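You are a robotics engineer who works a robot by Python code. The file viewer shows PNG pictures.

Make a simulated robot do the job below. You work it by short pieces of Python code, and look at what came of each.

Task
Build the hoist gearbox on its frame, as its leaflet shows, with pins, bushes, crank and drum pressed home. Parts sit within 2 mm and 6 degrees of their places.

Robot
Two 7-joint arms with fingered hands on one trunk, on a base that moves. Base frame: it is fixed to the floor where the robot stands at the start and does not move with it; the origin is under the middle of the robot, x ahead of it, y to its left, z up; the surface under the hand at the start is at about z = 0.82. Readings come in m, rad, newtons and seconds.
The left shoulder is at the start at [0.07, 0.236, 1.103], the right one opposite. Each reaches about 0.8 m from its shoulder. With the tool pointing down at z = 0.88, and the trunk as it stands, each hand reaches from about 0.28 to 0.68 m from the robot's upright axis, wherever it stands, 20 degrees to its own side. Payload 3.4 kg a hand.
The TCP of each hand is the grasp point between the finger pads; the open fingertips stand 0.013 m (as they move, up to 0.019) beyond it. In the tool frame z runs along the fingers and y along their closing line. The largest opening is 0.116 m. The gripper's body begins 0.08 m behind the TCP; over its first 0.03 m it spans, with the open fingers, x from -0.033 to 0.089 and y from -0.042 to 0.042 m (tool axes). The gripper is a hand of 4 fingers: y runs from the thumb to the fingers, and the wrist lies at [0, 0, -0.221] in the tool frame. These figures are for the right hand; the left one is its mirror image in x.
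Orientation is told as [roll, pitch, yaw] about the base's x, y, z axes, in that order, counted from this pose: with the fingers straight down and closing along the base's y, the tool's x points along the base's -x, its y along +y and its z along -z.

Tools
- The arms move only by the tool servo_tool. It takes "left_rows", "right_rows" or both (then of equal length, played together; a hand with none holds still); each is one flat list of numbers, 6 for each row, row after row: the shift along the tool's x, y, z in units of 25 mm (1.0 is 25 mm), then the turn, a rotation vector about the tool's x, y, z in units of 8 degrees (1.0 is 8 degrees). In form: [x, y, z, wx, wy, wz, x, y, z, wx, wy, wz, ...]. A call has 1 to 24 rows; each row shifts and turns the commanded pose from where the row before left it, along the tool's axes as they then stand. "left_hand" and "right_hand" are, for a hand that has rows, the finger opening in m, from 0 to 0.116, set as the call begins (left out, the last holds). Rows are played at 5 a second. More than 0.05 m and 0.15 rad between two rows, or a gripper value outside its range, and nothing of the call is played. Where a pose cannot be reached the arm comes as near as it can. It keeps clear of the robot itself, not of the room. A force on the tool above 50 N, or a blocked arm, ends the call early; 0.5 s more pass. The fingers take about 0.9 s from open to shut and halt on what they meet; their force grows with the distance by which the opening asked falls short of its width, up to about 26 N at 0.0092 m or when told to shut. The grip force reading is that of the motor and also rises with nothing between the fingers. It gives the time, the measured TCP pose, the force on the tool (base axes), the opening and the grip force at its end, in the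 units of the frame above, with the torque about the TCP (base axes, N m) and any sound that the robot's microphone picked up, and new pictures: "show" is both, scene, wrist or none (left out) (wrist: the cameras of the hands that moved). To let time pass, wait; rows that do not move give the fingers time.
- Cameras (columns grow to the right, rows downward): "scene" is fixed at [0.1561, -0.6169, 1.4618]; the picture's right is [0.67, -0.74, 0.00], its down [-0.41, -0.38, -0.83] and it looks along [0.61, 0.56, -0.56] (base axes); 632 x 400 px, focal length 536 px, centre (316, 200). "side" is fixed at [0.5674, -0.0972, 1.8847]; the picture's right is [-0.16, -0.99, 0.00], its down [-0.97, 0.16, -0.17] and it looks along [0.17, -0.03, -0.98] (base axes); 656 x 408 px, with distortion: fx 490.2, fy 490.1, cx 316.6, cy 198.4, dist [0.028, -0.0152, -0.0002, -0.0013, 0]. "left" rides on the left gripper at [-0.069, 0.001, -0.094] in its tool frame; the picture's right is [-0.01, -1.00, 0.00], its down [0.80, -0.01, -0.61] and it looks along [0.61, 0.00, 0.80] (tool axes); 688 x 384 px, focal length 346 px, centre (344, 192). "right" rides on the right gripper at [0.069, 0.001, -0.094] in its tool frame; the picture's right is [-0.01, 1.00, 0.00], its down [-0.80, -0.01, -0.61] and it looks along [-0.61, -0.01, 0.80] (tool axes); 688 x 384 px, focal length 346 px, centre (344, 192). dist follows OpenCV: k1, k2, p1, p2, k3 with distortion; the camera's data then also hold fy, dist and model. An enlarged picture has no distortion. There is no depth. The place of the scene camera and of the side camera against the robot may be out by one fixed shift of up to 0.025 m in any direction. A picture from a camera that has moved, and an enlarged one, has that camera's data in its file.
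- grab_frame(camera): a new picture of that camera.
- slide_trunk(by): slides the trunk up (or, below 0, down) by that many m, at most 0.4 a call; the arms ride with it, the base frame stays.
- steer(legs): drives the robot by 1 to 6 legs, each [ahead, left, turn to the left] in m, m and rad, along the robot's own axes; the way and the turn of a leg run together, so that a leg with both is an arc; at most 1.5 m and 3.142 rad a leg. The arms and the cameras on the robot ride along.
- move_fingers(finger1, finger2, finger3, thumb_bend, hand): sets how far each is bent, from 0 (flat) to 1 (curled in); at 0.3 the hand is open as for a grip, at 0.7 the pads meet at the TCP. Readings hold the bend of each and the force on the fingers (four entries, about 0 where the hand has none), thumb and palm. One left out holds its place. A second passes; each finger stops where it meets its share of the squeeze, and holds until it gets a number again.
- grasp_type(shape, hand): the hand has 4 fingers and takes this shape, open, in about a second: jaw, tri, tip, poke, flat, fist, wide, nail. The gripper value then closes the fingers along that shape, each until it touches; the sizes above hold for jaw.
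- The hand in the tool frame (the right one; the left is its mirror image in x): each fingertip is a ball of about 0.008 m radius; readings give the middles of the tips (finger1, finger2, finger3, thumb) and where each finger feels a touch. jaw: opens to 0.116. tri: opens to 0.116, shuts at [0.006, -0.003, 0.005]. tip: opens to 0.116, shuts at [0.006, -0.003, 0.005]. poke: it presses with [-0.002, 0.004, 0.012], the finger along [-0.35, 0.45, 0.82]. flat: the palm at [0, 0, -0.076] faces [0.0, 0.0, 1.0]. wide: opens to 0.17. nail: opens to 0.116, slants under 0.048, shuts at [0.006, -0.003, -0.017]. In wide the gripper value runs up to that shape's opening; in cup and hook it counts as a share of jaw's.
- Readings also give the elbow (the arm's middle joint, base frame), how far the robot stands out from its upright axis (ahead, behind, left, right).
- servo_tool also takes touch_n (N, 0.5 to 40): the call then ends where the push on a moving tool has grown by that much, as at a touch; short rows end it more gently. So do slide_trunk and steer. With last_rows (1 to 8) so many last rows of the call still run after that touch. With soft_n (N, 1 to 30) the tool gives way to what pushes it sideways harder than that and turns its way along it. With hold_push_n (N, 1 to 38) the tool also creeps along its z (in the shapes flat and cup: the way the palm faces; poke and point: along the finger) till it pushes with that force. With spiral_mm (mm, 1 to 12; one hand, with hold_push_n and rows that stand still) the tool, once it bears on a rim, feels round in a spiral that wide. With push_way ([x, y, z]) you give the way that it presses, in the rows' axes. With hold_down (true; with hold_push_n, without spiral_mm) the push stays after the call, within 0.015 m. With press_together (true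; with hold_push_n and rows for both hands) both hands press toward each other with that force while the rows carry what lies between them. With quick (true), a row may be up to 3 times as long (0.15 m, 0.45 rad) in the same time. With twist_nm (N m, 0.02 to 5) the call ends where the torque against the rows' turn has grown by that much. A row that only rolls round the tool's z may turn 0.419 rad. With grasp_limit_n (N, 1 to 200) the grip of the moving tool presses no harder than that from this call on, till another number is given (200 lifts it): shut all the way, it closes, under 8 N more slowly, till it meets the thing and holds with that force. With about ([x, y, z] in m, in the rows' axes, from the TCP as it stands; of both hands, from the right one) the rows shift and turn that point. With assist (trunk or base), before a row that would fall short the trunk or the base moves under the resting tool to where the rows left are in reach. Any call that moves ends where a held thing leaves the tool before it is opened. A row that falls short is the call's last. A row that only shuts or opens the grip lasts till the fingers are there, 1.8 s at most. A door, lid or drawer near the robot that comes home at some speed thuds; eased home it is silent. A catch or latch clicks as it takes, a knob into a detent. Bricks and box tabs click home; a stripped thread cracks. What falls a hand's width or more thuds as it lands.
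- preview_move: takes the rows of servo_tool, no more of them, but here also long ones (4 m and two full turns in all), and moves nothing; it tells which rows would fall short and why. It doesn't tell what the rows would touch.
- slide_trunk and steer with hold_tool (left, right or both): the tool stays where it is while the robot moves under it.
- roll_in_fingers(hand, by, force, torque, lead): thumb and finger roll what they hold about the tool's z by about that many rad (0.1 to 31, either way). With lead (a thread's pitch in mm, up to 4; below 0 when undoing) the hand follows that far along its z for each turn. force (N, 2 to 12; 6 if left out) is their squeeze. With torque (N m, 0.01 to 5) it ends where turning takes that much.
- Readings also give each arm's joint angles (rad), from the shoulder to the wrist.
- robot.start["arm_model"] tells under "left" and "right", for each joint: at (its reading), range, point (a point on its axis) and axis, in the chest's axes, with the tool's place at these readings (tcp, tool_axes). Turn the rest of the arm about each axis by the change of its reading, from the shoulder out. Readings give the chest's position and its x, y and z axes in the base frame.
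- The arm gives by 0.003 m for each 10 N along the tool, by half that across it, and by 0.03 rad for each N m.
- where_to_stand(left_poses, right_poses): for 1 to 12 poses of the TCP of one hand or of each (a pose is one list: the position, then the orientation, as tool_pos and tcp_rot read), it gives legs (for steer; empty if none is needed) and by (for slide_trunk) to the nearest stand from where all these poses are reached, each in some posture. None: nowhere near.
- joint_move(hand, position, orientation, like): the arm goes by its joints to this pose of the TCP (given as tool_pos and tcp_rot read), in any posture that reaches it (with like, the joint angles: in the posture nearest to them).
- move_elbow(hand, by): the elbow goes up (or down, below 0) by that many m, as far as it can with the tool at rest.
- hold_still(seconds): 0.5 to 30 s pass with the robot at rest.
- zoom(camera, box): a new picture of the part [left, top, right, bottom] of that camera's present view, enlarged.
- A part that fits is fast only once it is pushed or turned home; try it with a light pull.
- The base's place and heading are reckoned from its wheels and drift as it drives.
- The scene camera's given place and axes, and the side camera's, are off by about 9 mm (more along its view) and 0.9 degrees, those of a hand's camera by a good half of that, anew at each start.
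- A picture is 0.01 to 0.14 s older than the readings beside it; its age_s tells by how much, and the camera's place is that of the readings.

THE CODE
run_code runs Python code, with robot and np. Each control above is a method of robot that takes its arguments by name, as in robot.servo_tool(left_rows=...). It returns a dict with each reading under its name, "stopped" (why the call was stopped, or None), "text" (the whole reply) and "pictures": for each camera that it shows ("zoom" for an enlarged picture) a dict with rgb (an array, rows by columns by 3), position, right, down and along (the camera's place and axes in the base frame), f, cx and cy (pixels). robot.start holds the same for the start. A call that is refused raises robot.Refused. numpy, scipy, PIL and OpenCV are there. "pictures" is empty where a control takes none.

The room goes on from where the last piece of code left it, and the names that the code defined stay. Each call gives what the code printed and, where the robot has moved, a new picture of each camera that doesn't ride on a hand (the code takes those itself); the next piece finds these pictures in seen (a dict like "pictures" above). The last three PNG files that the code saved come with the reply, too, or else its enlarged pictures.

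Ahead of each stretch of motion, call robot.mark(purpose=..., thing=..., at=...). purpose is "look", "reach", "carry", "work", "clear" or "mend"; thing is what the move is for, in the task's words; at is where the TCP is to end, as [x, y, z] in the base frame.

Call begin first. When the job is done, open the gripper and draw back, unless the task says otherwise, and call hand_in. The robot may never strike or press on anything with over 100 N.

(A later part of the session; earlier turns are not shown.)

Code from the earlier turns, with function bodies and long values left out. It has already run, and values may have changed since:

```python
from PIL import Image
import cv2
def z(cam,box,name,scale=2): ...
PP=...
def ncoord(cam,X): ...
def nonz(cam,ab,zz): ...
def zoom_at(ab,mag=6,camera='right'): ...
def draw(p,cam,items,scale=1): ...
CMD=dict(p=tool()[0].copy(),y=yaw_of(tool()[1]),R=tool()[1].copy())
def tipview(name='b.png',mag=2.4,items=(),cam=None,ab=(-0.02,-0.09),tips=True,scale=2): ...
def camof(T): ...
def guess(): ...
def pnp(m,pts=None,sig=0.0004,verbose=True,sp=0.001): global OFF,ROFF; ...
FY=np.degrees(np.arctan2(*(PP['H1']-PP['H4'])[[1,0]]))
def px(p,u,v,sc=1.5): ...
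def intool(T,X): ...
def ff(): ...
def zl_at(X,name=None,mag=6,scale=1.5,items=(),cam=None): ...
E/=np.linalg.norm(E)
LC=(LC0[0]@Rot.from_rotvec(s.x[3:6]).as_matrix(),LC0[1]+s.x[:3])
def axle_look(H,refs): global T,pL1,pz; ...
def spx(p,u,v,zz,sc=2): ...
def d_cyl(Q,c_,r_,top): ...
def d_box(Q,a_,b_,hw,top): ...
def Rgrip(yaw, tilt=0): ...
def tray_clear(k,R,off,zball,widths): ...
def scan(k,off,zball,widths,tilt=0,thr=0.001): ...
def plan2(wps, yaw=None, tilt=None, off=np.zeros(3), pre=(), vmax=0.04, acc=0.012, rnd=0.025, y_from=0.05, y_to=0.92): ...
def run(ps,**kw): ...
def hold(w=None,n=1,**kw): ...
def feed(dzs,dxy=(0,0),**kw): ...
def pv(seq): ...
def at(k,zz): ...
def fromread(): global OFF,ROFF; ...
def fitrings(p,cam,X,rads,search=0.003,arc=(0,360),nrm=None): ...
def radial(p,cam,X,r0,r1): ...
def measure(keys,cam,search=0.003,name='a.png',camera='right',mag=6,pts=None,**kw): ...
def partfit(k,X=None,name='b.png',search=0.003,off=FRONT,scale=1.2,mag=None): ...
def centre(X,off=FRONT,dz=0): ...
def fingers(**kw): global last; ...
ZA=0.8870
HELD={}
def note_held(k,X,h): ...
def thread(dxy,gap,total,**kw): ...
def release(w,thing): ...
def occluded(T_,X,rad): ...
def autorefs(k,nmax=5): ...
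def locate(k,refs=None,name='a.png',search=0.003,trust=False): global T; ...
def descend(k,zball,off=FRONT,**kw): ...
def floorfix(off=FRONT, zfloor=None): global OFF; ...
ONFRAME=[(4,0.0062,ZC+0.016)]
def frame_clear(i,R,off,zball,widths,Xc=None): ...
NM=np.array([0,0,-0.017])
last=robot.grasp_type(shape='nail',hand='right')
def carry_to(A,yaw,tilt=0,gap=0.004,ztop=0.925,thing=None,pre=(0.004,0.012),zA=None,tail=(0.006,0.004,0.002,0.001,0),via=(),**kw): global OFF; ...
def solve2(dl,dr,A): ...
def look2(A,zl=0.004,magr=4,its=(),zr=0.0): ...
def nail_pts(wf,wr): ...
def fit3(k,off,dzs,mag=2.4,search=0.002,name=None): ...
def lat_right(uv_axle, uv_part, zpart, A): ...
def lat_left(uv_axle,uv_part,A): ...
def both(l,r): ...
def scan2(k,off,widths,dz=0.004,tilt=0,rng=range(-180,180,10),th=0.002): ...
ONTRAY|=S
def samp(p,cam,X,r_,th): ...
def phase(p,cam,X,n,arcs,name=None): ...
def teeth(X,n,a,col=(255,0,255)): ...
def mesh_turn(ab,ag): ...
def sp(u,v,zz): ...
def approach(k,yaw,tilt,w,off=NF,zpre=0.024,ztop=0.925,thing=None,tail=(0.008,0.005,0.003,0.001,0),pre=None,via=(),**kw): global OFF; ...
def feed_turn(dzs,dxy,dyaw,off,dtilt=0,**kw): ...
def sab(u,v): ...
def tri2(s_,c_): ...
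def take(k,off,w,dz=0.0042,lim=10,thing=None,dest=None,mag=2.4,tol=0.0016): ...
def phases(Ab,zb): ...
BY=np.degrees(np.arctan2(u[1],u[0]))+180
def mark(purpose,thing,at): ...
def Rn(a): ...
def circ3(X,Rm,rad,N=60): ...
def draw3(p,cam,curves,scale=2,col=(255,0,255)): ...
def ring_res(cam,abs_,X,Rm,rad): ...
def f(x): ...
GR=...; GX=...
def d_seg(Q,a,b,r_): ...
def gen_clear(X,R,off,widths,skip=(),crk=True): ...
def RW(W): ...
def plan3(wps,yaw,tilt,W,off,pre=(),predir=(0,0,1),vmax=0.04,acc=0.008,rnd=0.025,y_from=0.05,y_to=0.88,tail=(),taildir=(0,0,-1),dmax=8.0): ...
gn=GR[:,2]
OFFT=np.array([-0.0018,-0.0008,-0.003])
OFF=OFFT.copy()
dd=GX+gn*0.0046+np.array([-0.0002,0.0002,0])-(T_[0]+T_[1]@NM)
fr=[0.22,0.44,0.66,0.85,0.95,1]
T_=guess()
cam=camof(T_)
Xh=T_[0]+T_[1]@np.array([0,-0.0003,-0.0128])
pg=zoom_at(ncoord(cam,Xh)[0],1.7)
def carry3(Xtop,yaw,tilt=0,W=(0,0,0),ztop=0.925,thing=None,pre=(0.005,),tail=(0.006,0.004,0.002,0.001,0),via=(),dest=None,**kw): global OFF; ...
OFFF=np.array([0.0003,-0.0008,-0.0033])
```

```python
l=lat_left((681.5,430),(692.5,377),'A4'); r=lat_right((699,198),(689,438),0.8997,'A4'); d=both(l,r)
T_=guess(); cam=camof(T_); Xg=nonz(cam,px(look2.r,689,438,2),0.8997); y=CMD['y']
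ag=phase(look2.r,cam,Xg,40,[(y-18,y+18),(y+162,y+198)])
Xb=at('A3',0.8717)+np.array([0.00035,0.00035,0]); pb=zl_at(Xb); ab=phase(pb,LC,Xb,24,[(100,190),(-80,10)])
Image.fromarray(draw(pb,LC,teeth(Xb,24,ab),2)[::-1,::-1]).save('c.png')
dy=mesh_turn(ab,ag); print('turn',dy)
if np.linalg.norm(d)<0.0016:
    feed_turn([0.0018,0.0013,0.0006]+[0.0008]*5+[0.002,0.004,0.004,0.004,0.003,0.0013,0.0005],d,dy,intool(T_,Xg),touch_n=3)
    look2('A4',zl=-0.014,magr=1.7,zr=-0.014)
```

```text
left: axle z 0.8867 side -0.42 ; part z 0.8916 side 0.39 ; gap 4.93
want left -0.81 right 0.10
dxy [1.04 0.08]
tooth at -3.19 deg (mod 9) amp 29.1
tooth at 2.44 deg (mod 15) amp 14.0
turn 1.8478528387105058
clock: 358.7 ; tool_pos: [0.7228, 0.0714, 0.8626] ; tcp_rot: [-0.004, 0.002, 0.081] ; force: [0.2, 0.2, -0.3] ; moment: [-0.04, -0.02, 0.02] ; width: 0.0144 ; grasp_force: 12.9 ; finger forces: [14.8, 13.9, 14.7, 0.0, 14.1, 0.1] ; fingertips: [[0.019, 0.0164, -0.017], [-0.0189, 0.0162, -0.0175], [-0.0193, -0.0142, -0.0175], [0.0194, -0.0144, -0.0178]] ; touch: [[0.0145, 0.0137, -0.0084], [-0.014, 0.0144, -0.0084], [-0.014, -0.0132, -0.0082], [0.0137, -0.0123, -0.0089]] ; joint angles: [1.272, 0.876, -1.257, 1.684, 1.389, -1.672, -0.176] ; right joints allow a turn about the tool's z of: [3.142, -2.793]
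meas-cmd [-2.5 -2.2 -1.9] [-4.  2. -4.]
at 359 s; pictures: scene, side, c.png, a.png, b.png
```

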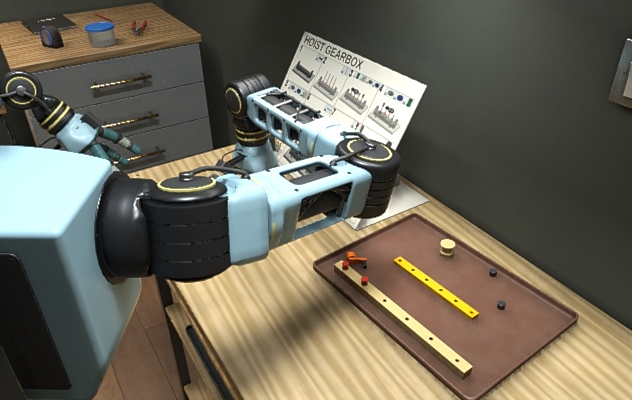

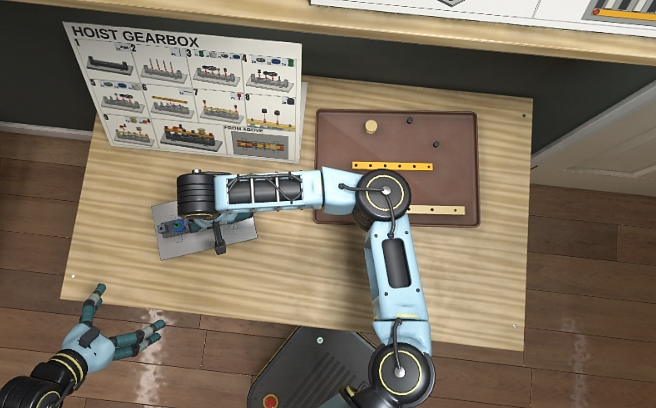

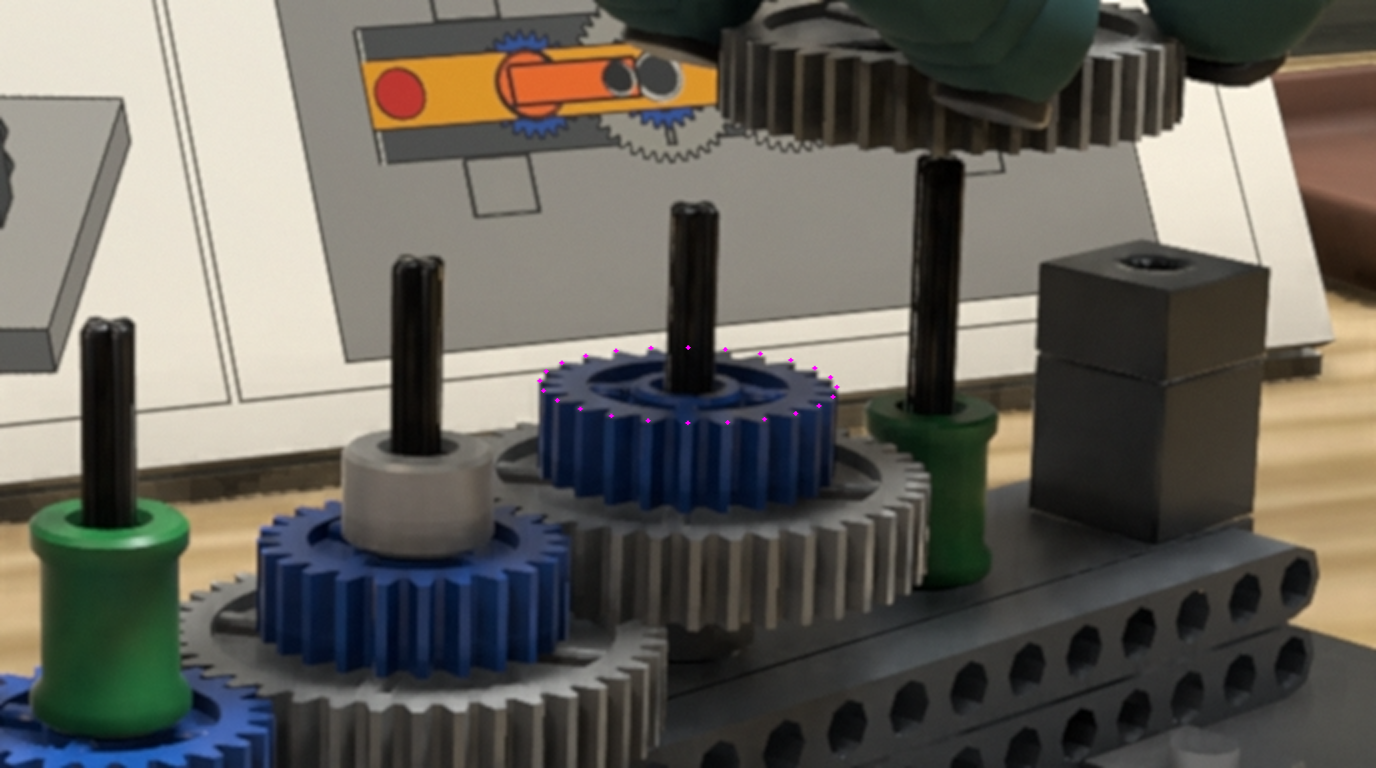

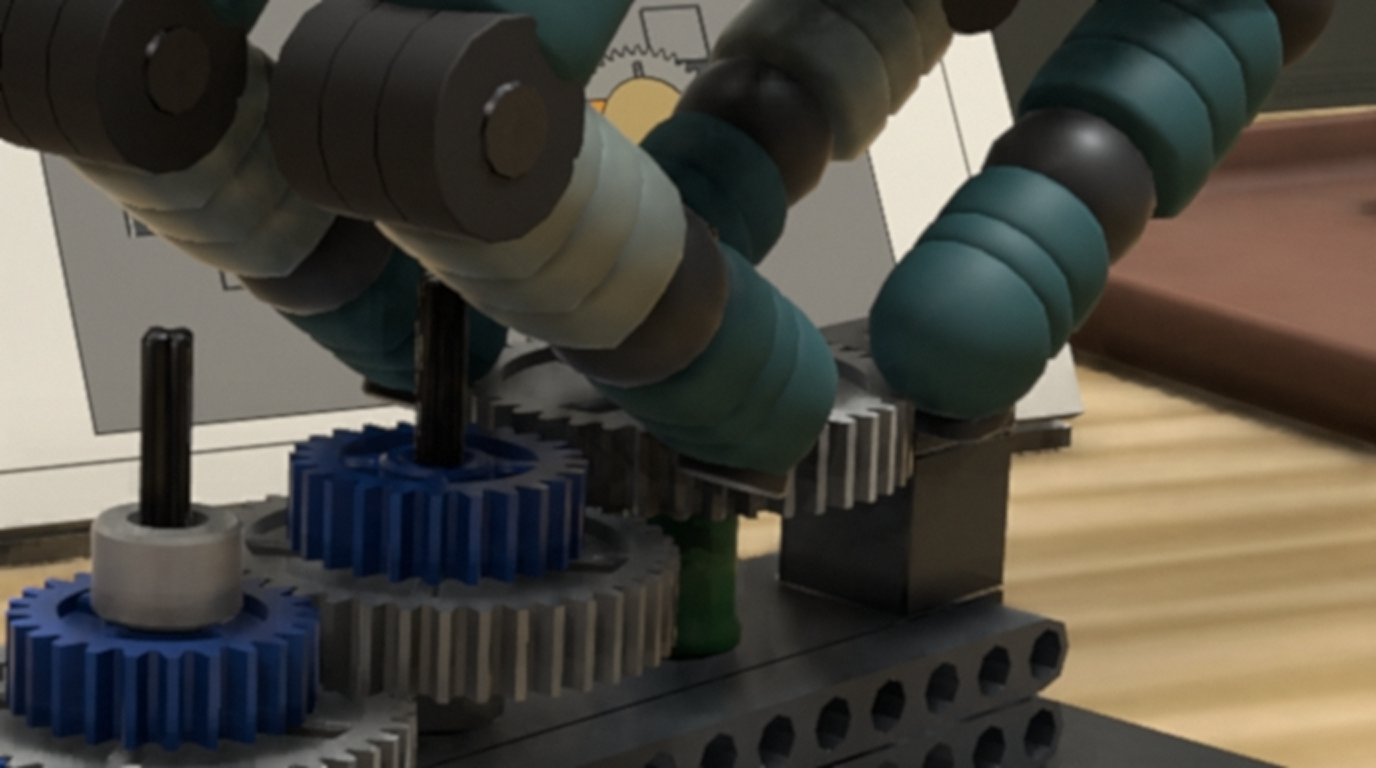

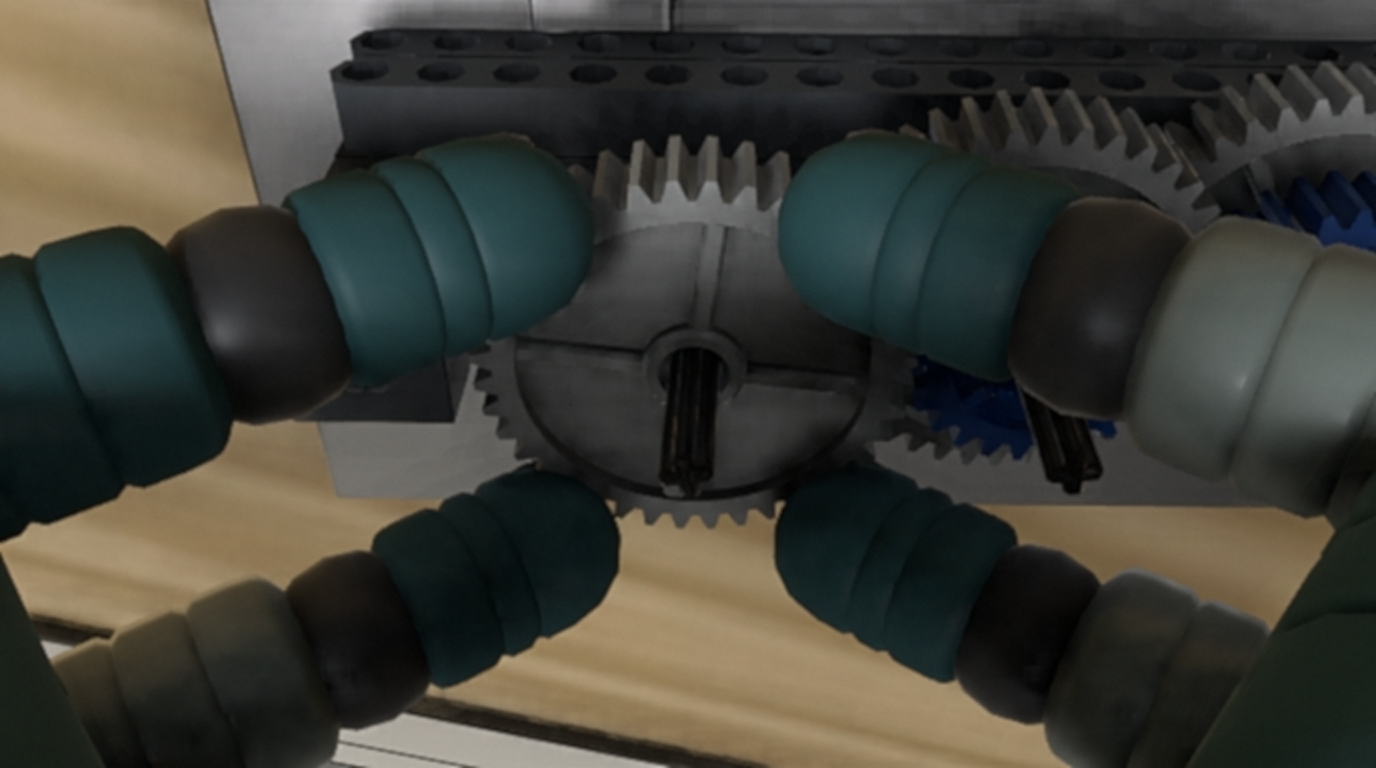

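```python
def letgo(w,thing,lim=13):
    mark('clear',thing,CMD['p']+[0,0,0.03]); hold(w,n=2,grasp_limit_n=lim,quiet=True); ok=max(ff())<0.6; print('released',ok,ff(),last['right_width']); return ok
def approach3(Xt,yaw,tilt,w,off,W=(0,0,0),zpre=0.024,ztop=0.925,thing=None,tail=(0.008,0.005,0.003,0.001,0),rise=(0.004,0.012,0.024),via=(),lim=None,zend=0.905,**kw):
    global OFF
    X=np.array(Xt)+[0,0,zpre]-OFFT; X0=CMD['p']+CMD['R']@off; s=sum(tail); rise=list(rise)
    while X0[2]+rise[-1]<0.900: rise.append(rise[-1]+0.013)
    mark('reach',thing,np.array(Xt)+[0,0,0.004]-RW(W)@Rgrip(yaw,tilt)@off)
    zt=max(ztop,X0[2]+rise[-1]+0.008)
    ps=plan3([[X0[0],X0[1],zt]]+[[v[0],v[1],zt] for v in via]+[[X[0],X[1],max(min(zt,zend),X[2]+s+0.012)],X+[0,0,s]],yaw,tilt,W,off,pre=rise,tail=tail,y_from=kw.pop('y_from',0.04),**kw)
    print(len(ps),'rows'); OFF=OFFT.copy()
    if w is not None and w<last['right_width']-0.003:
        run(ps[:len(rise)],quiet=True); ps=ps[len(rise):]
        if max(ff())>0.6: print('still touching',ff()); return False
    run(ps,hand=w,quiet=True,**({} if lim is None else {'grasp_limit_n':lim})); CMD['W']=np.array(W,float); fromread(); print('OFF',(OFF*1e3).round(2),last['right_joint angles']); return True
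if letgo(0.028,'big gear'):
    MEND=False; ONFRAME.append((4,0.021,0.8717)); OFFT=np.array([-0.002,-0.0014,-0.0028])
    approach3(PP['beam'],BY,0,0.015,NM,thing='yellow beam')
zl_at(at('A3',0.866),'c.png',4,2)
tipview('b.png',mag=1,cam=camof(guess()),ab=(0,0),tips=False,items=[(PP['b%d'%i],.0033,(255,0,255)) for i in range(1,7)]);
```

```text
meas-cmd [-2.5 -2.2 -1.9] [-2.  2. -4.]
released True [0.1, 0.0, 0.1, 0.0, 0.0, 0.1] 0.0277
23 rows
meas-cmd [-1.6 -1.  -3.5] [-2.  2. -4.]
meas-cmd [-2.6 -2.9 -3.8] [ 1. -3. -3.]
OFF [-2.13 -2.08 -3.46] [1.171, 1.958, -1.436, 1.868, 1.644, -1.299, -2.327]
at 365 s; pictures: scene, side, c.png, b.png
```

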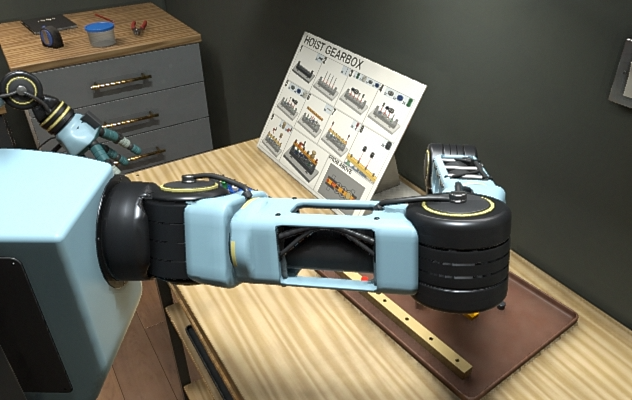

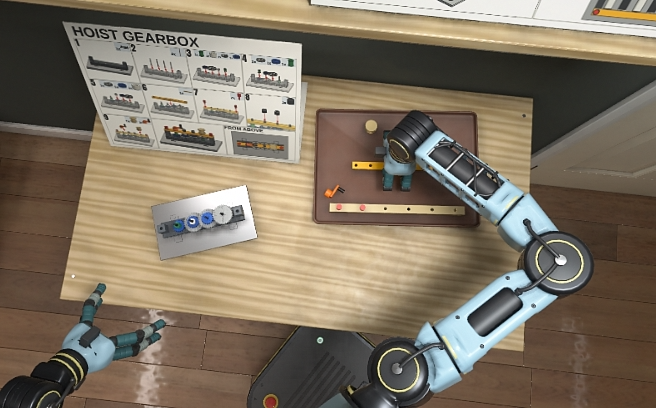

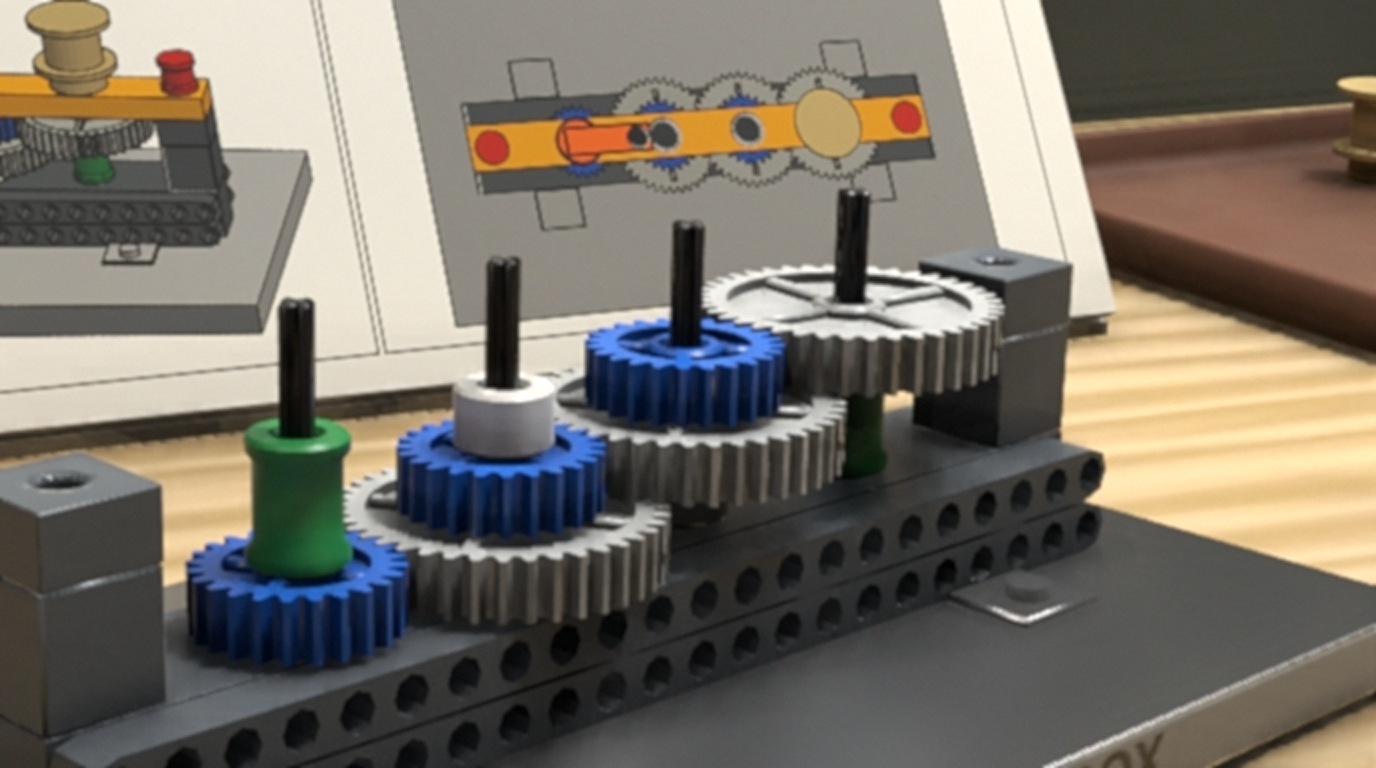

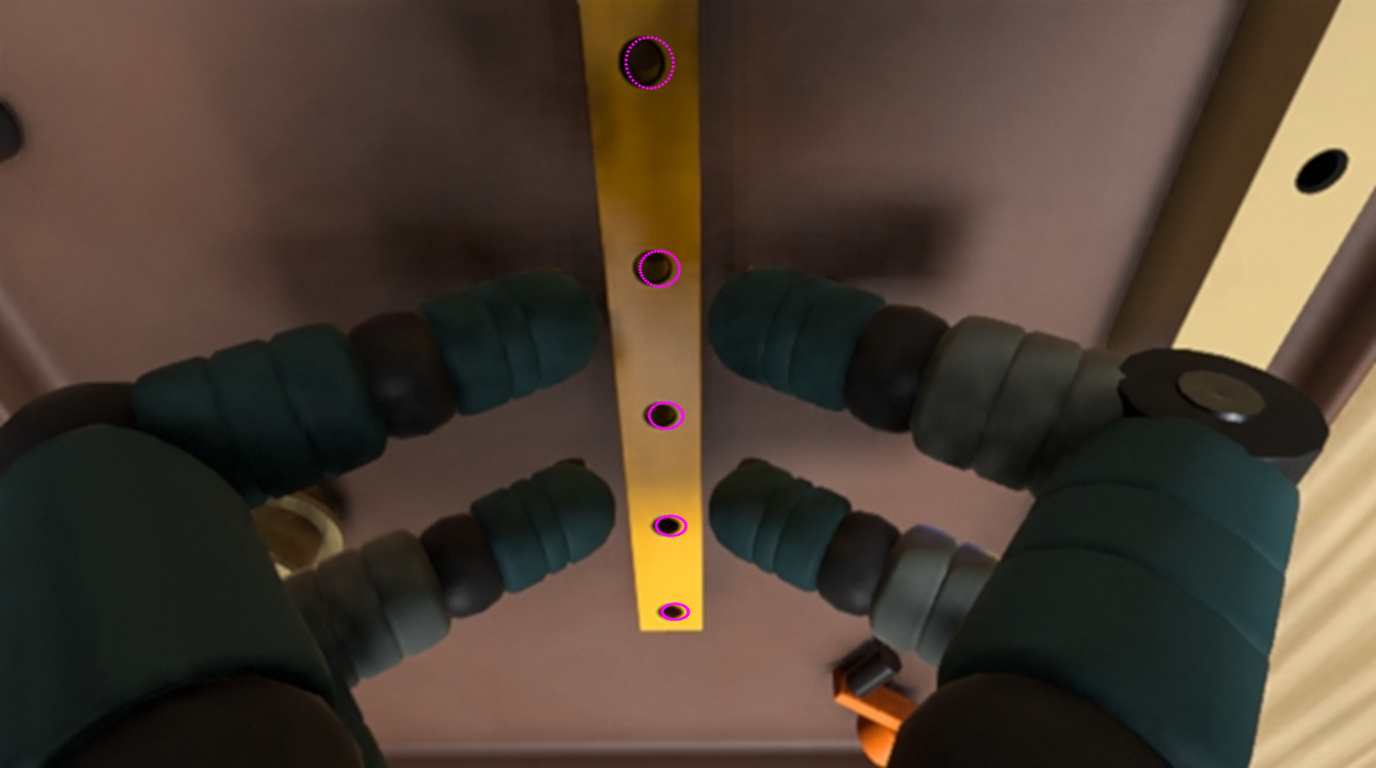

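```python
m=measure(['b1','b2','b3','b4','b5'],camof(guess()),name=None); T_=pnp(m,sig=0.0008,sp=0.0012)
print([(intool(T_,PP['b%d'%i])*1e3).round(2) for i in range(1,7)])
pl=robot.grab_frame(camera='left')['pictures']['left']
p1=robot.zoom(camera='left',box=[330,240,445,304])['pictures']['zoom']; Image.fromarray(cv2.resize(p1['rgb'],None,fx=2,fy=2,interpolation=cv2.INTER_CUBIC)[::-1,::-1]).save('a.png')
p1=robot.zoom(camera='left',box=[395,240,510,304])['pictures']['zoom']; Image.fromarray(cv2.resize(p1['rgb'],None,fx=2,fy=2,interpolation=cv2.INTER_CUBIC)[::-1,::-1]).save('b.png')
z('side',[125,75,245,125],'c.png',2);
```

```text
b1 [ 1.34 -0.32] sc 6.3 | b2 [ 1.17 -0.38] sc 6.3 | b3 [ 1.13 -0.38] sc 6.3 | b4 [ 1.16 -0.36] sc 6.3 | b5 [ 1.07 -0.27] sc 6.3 | 
pnp corr [-1.01  0.56  0.21 -0.26  0.06  0.91] OFF [-3.29 -1.8  -3.37] res [ 0.8 -0.4 -0.1  0.1 -0.2  0.3  0.4  0.3 -0.5 -0.2]
[array([-80.64,  -1.06,   6.61]), array([-48.62,  -1.16,   6.54]), array([-16.63,  -1.17,   6.46]), array([15.36, -1.15,  6.42]), array([47.36, -1.29,  6.35]), array([79.38, -1.11,  6.35])]
at 365 s; pictures: a.png, b.png, c.png
```

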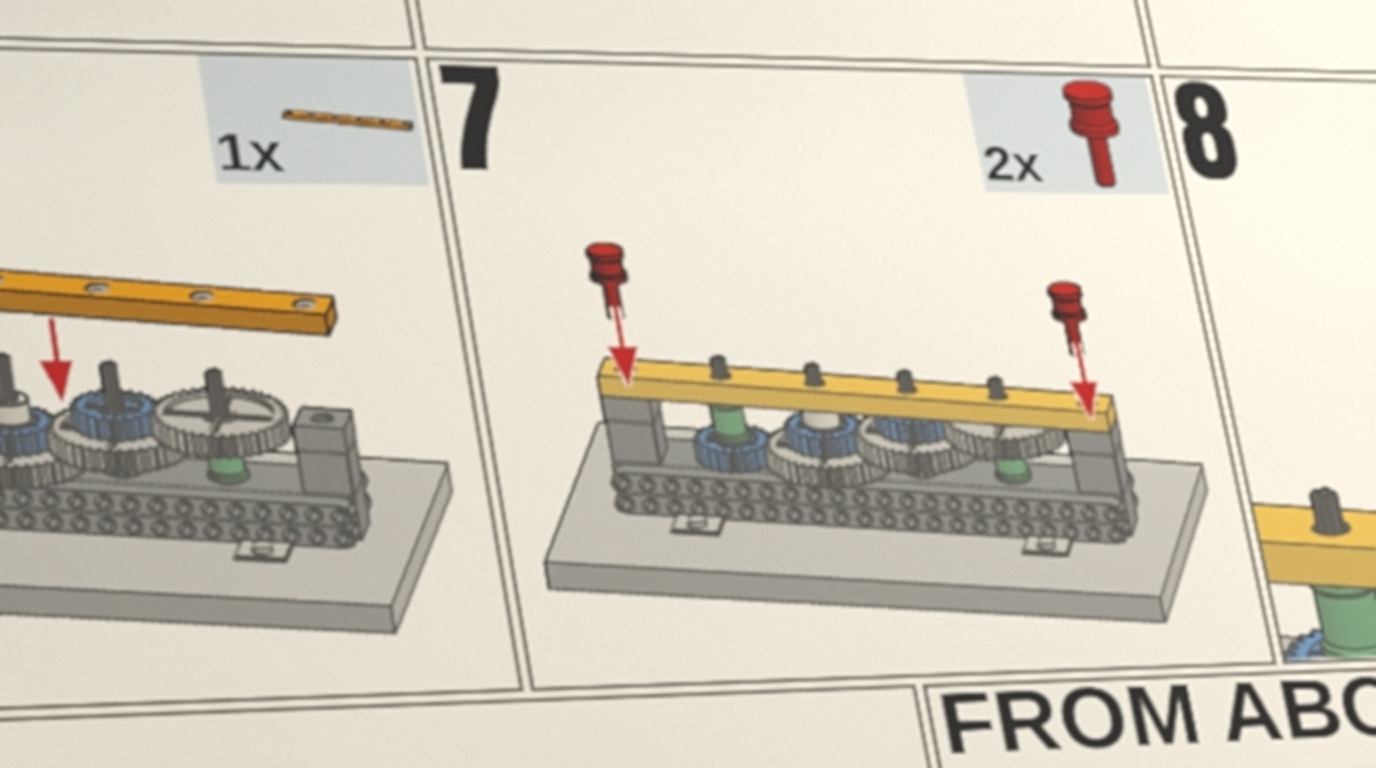

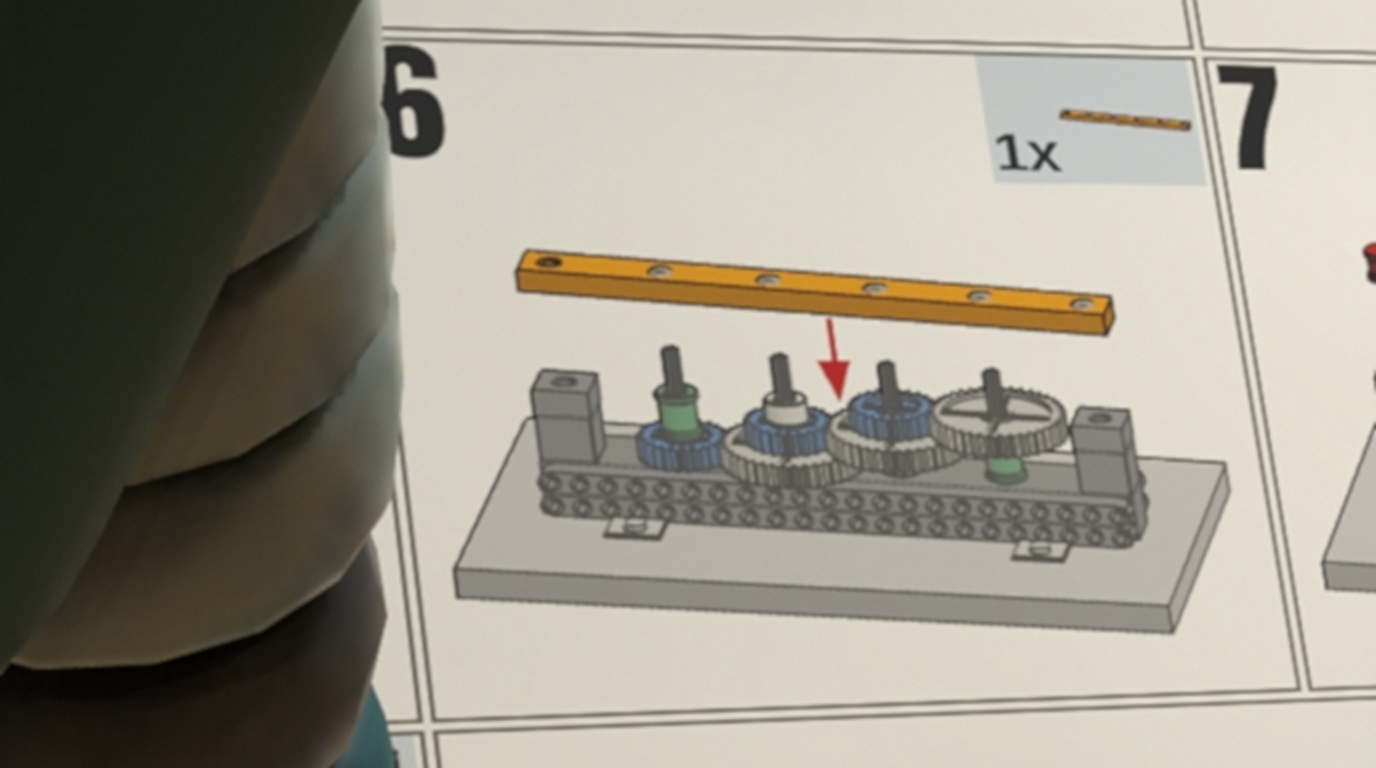

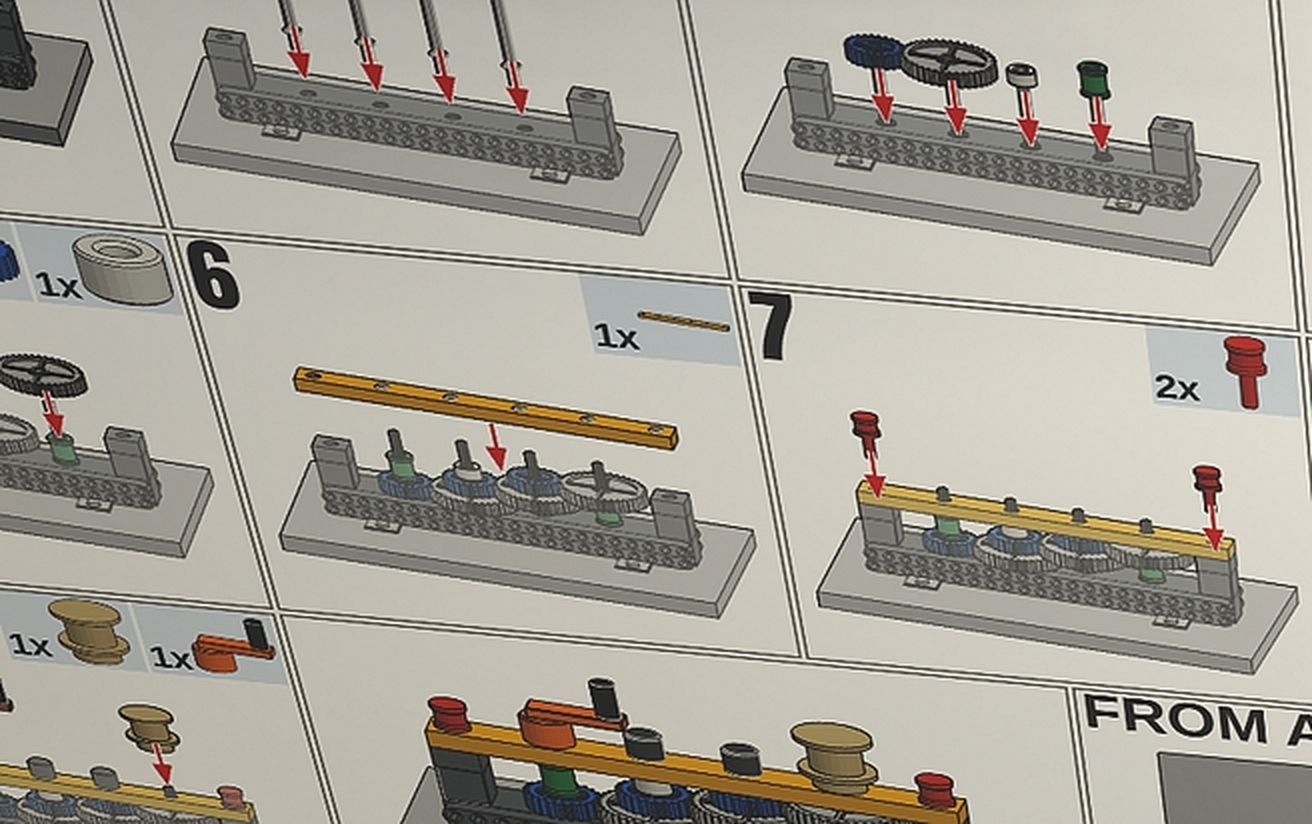

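```python
descend('beam',PP['beam'][2]+0.0044,NM,quiet=True)
T_=guess(); cam=camof(T_); m=measure(['b3','b4','b5'],cam,name=None); print([(intool(T_,nonz(cam,m[k],0.8316))*1e3).round(2) for k in m])
e=np.mean([nonz(cam,m[k],0.8316)-PP[k] for k in m],0)[:2]
if not last['stopped'] and np.linalg.norm(e)<0.0016:
    feed([0,0,0,0],dxy=0.7*e,hand=0.0,grasp_limit_n=13)
    mark('carry','yellow beam',[0.7221,0.1212,0.869])
    feed([-0.002,-0.004,-0.006,-0.004])
T_=guess(); tipview('b.png',mag=1,cam=camof(T_),ab=(0,0),tips=False,items=[(T_[0]+T_[1]@np.array([x,0,-0.011]),.0033,(255,0,255)) for x in (-.08,-.048,-.016,.016,.048)]);
```

```text
move [  1.34   0.42 -19.03]
meas-cmd [-3.2 -2.4 -4.3] [ 1. -3. -3.]
b3 [ 0.59 -0.37] sc 6.3 | b4 [ 0.67 -0.28] sc 6.3 | b5 [ 0.6  -0.21] sc 5.9 | 
[array([-15.75,  -0.65, -12.57]), array([ 16.15,  -0.69, -12.63]), array([ 48.1 ,  -0.74, -12.68])]
clock: 368.4 ; tool_pos: [0.7718, -0.3037, 0.8221] ; tcp_rot: [-0.004, -0.002, 1.37] ; force: [-1.4, 0.5, 4.5] ; mean force: [-0.46, 0.48, 3.92] ; moment: [-0.03, 0.03, -0.03] ; width: 0.0067 ; grasp_force: 12.7 ; finger forces: [12.0, 9.6, 10.0, 0.1, 10.6, 0.0] ; fingertips: [[0.0195, 0.0112, -0.0181], [-0.019, 0.0111, -0.0177], [-0.0191, -0.0115, -0.0184], [0.019, -0.0109, -0.0175]] ; touch: [[0.0189, 0.0079, -0.0097], [-0.0182, 0.0089, -0.0104], [-0.0183, -0.008, -0.0098], [0.0189, -0.0083, -0.0101]] ; joint angles: [1.152, 1.937, -1.471, 1.852, 1.634, -1.244, -2.325] ; right joints allow a turn about the tool's z of: [5.236, -0.698]
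meas-cmd [-4.  -2.2 -0.3] [ 1. -4. -3.]
clock: 369.7 ; tool_pos: [0.7727, -0.3039, 0.8339] ; tcp_rot: [-0.003, -0.002, 1.37] ; force: [0.3, -0.1, 0.0] ; moment: [0.01, 0.0, -0.01] ; width: 0.0064 ; grasp_force: 12.8 ; finger forces: [12.2, 10.0, 10.7, 0.0, 10.9, 0.1] ; fingertips: [[0.019, 0.0116, -0.0166], [-0.019, 0.0111, -0.0177], [-0.0191, -0.0115, -0.0184], [0.019, -0.0109, -0.0175]] ; touch: [[0.0188, 0.0074, -0.0089], [-0.018, 0.0087, -0.0102], [-0.0188, -0.008, -0.0104], [0.0191, -0.0078, -0.0091]] ; joint angles: [1.161, 1.953, -1.435, 1.861, 1.646, -1.288, -2.327] ; right joints allow a turn about the tool's z of: [5.236, -0.698]
meas-cmd [-3.1 -2.4 -4.5] [ 1. -3. -3.]
at 370 s; pictures: scene, side, b.png
```

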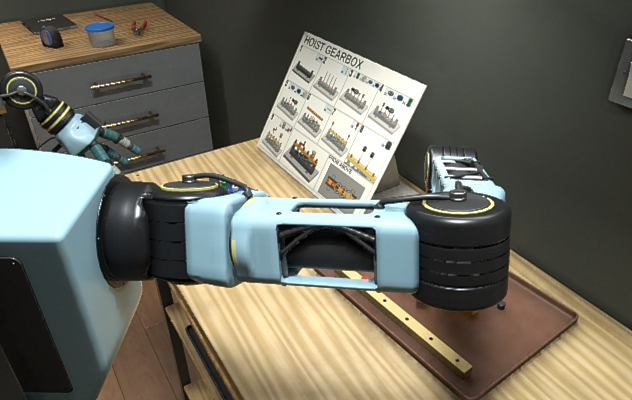

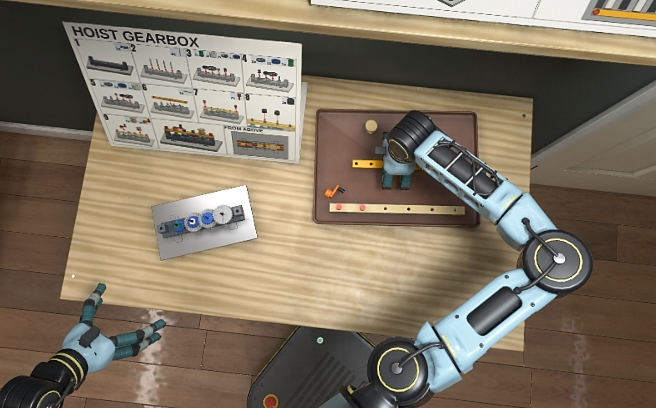

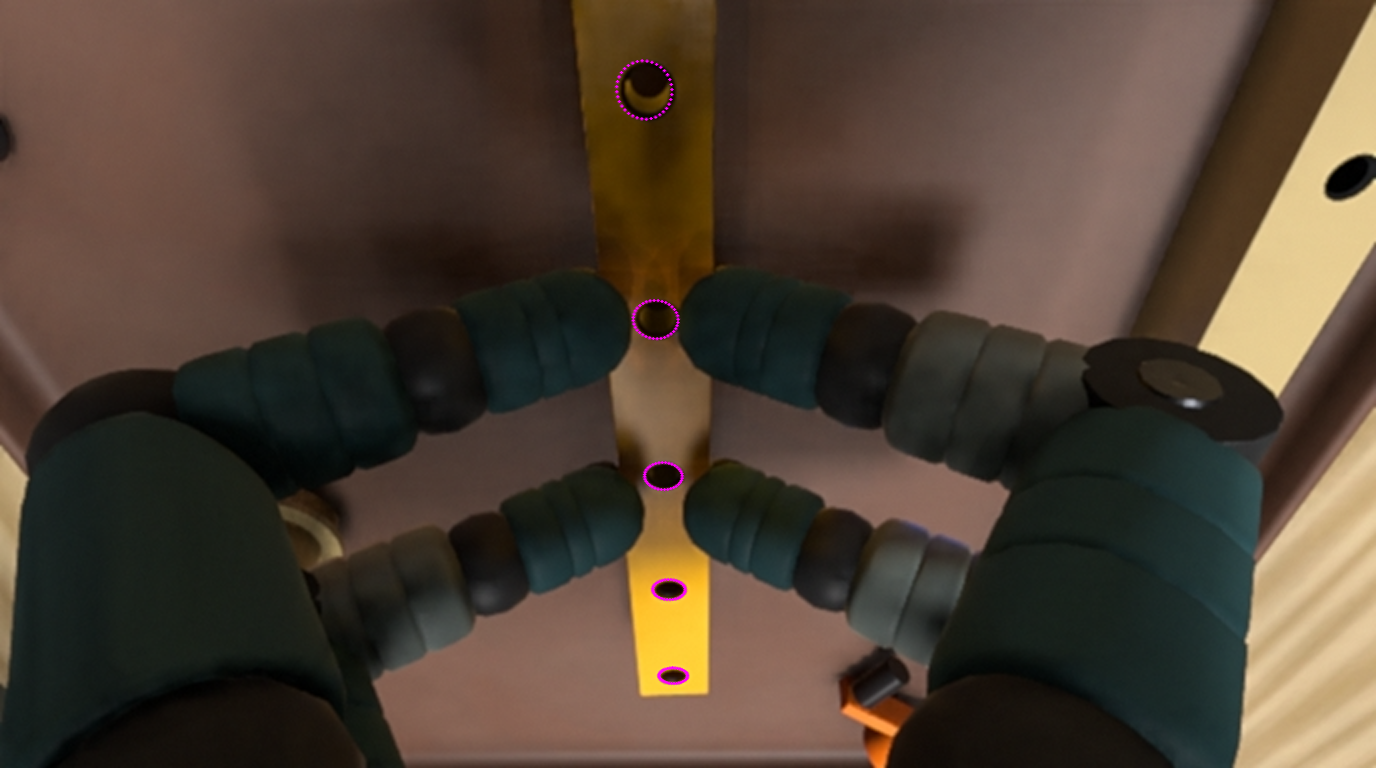

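```python
ONTRAY.discard('beam'); HELD.update(k='beam',top=np.array([0.0,0.0,-0.011]),h=0.0085)
PP['mid']=(PP['A2']+PP['A3'])/2
OFFF=np.array([-0.0002,-0.0008,-0.0035])
carry3(at('mid',ZA+0.005+0.0085),FY-180,thing='yellow beam',via=[(0.735,-0.15)],y_from=0.08,y_to=0.9,ztop=0.93)
zl_at(at('mid',0.887),'a.png',3.4,2)
T_=guess(); tipview('b.png',mag=1,cam=camof(T_),ab=(0,0),tips=False,items=[(T_[0]+T_[1]@np.array([x,0,-0.011]),.0033,(255,0,255)) for x in (-.08,-.048,-.016,.016,.048)]);
```

```text
36 rows
clock: 377.7 ; tool_pos: [0.7204, 0.1212, 0.8903] ; tcp_rot: [0.0, 0.002, -1.52] ; force: [0.3, -1.0, 0.1] ; moment: [0.01, -0.02, -0.02] ; width: 0.005 ; grasp_force: 12.8 ; finger forces: [12.3, 11.1, 9.8, 0.1, 11.5, 0.0] ; fingertips: [[0.0193, 0.0119, -0.0165], [-0.0192, 0.0114, -0.0162], [-0.0188, -0.0088, -0.0187], [0.0196, -0.0104, -0.0189]] ; touch: [[0.0195, 0.0094, -0.0077], [-0.0181, 0.0089, -0.0071], [-0.019, -0.0062, -0.0099], [0.0182, -0.006, -0.0093]] ; joint angles: [1.335, 0.696, -1.218, 1.527, 1.377, -1.756, 1.436] ; right joints allow a turn about the tool's z of: [1.571, -4.363]
meas-cmd [-1.9 -0.8 -2.7] [2. 0. 0.]
OFF [-1.07 -0.44 -2.97]
at 378 s; pictures: scene, side, a.png, b.png
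```

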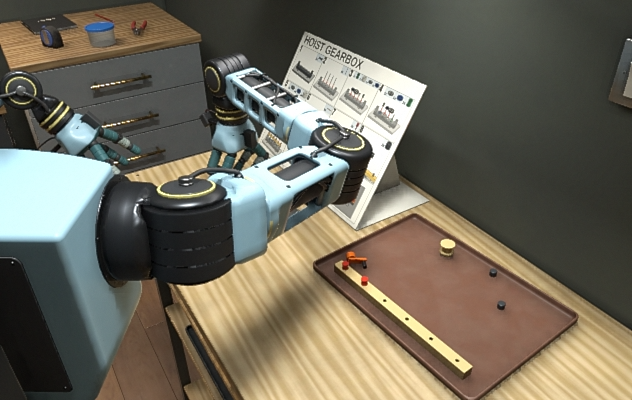

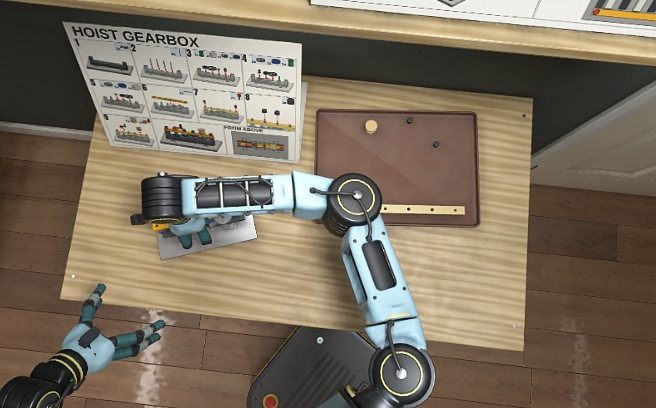

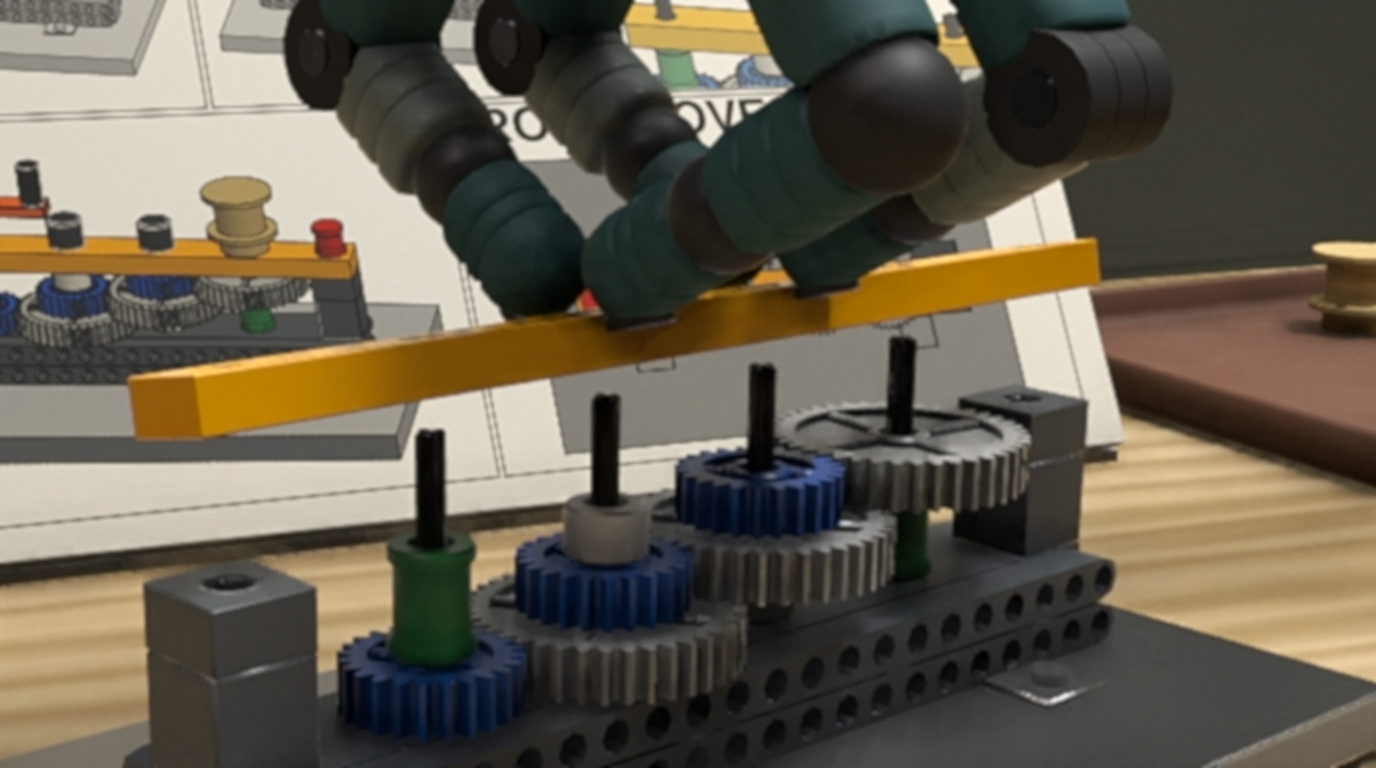

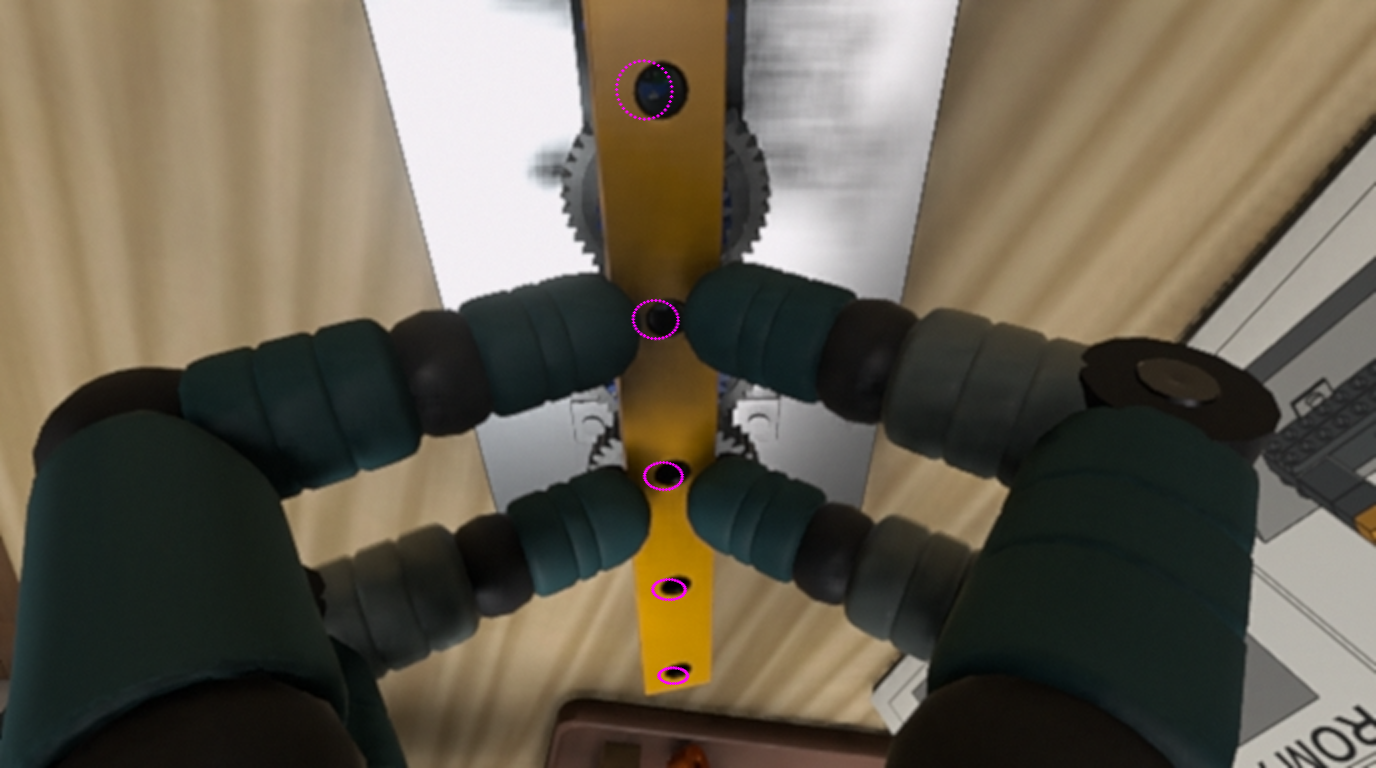

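```python
NB=np.array([E[1],-E[0],0.0])  # across the frame, toward the leaflet
print(E,NB)
pA=zl_at(at('P1',0.886)-0.012*E,'a.png',6,2); pB=zl_at(at('P2',0.888)+0.02*E,'b.png',6,2)
pC=tipview('c.png',mag=2.0,cam=camof(guess()),ab=(-0.02,-0.28),tips=False)
```

```text
[-0.05035131  0.99873157 -0.        ] [0.99873157 0.05035131 0.        ]
at 378 s; pictures: a.png, b.png, c.png
```

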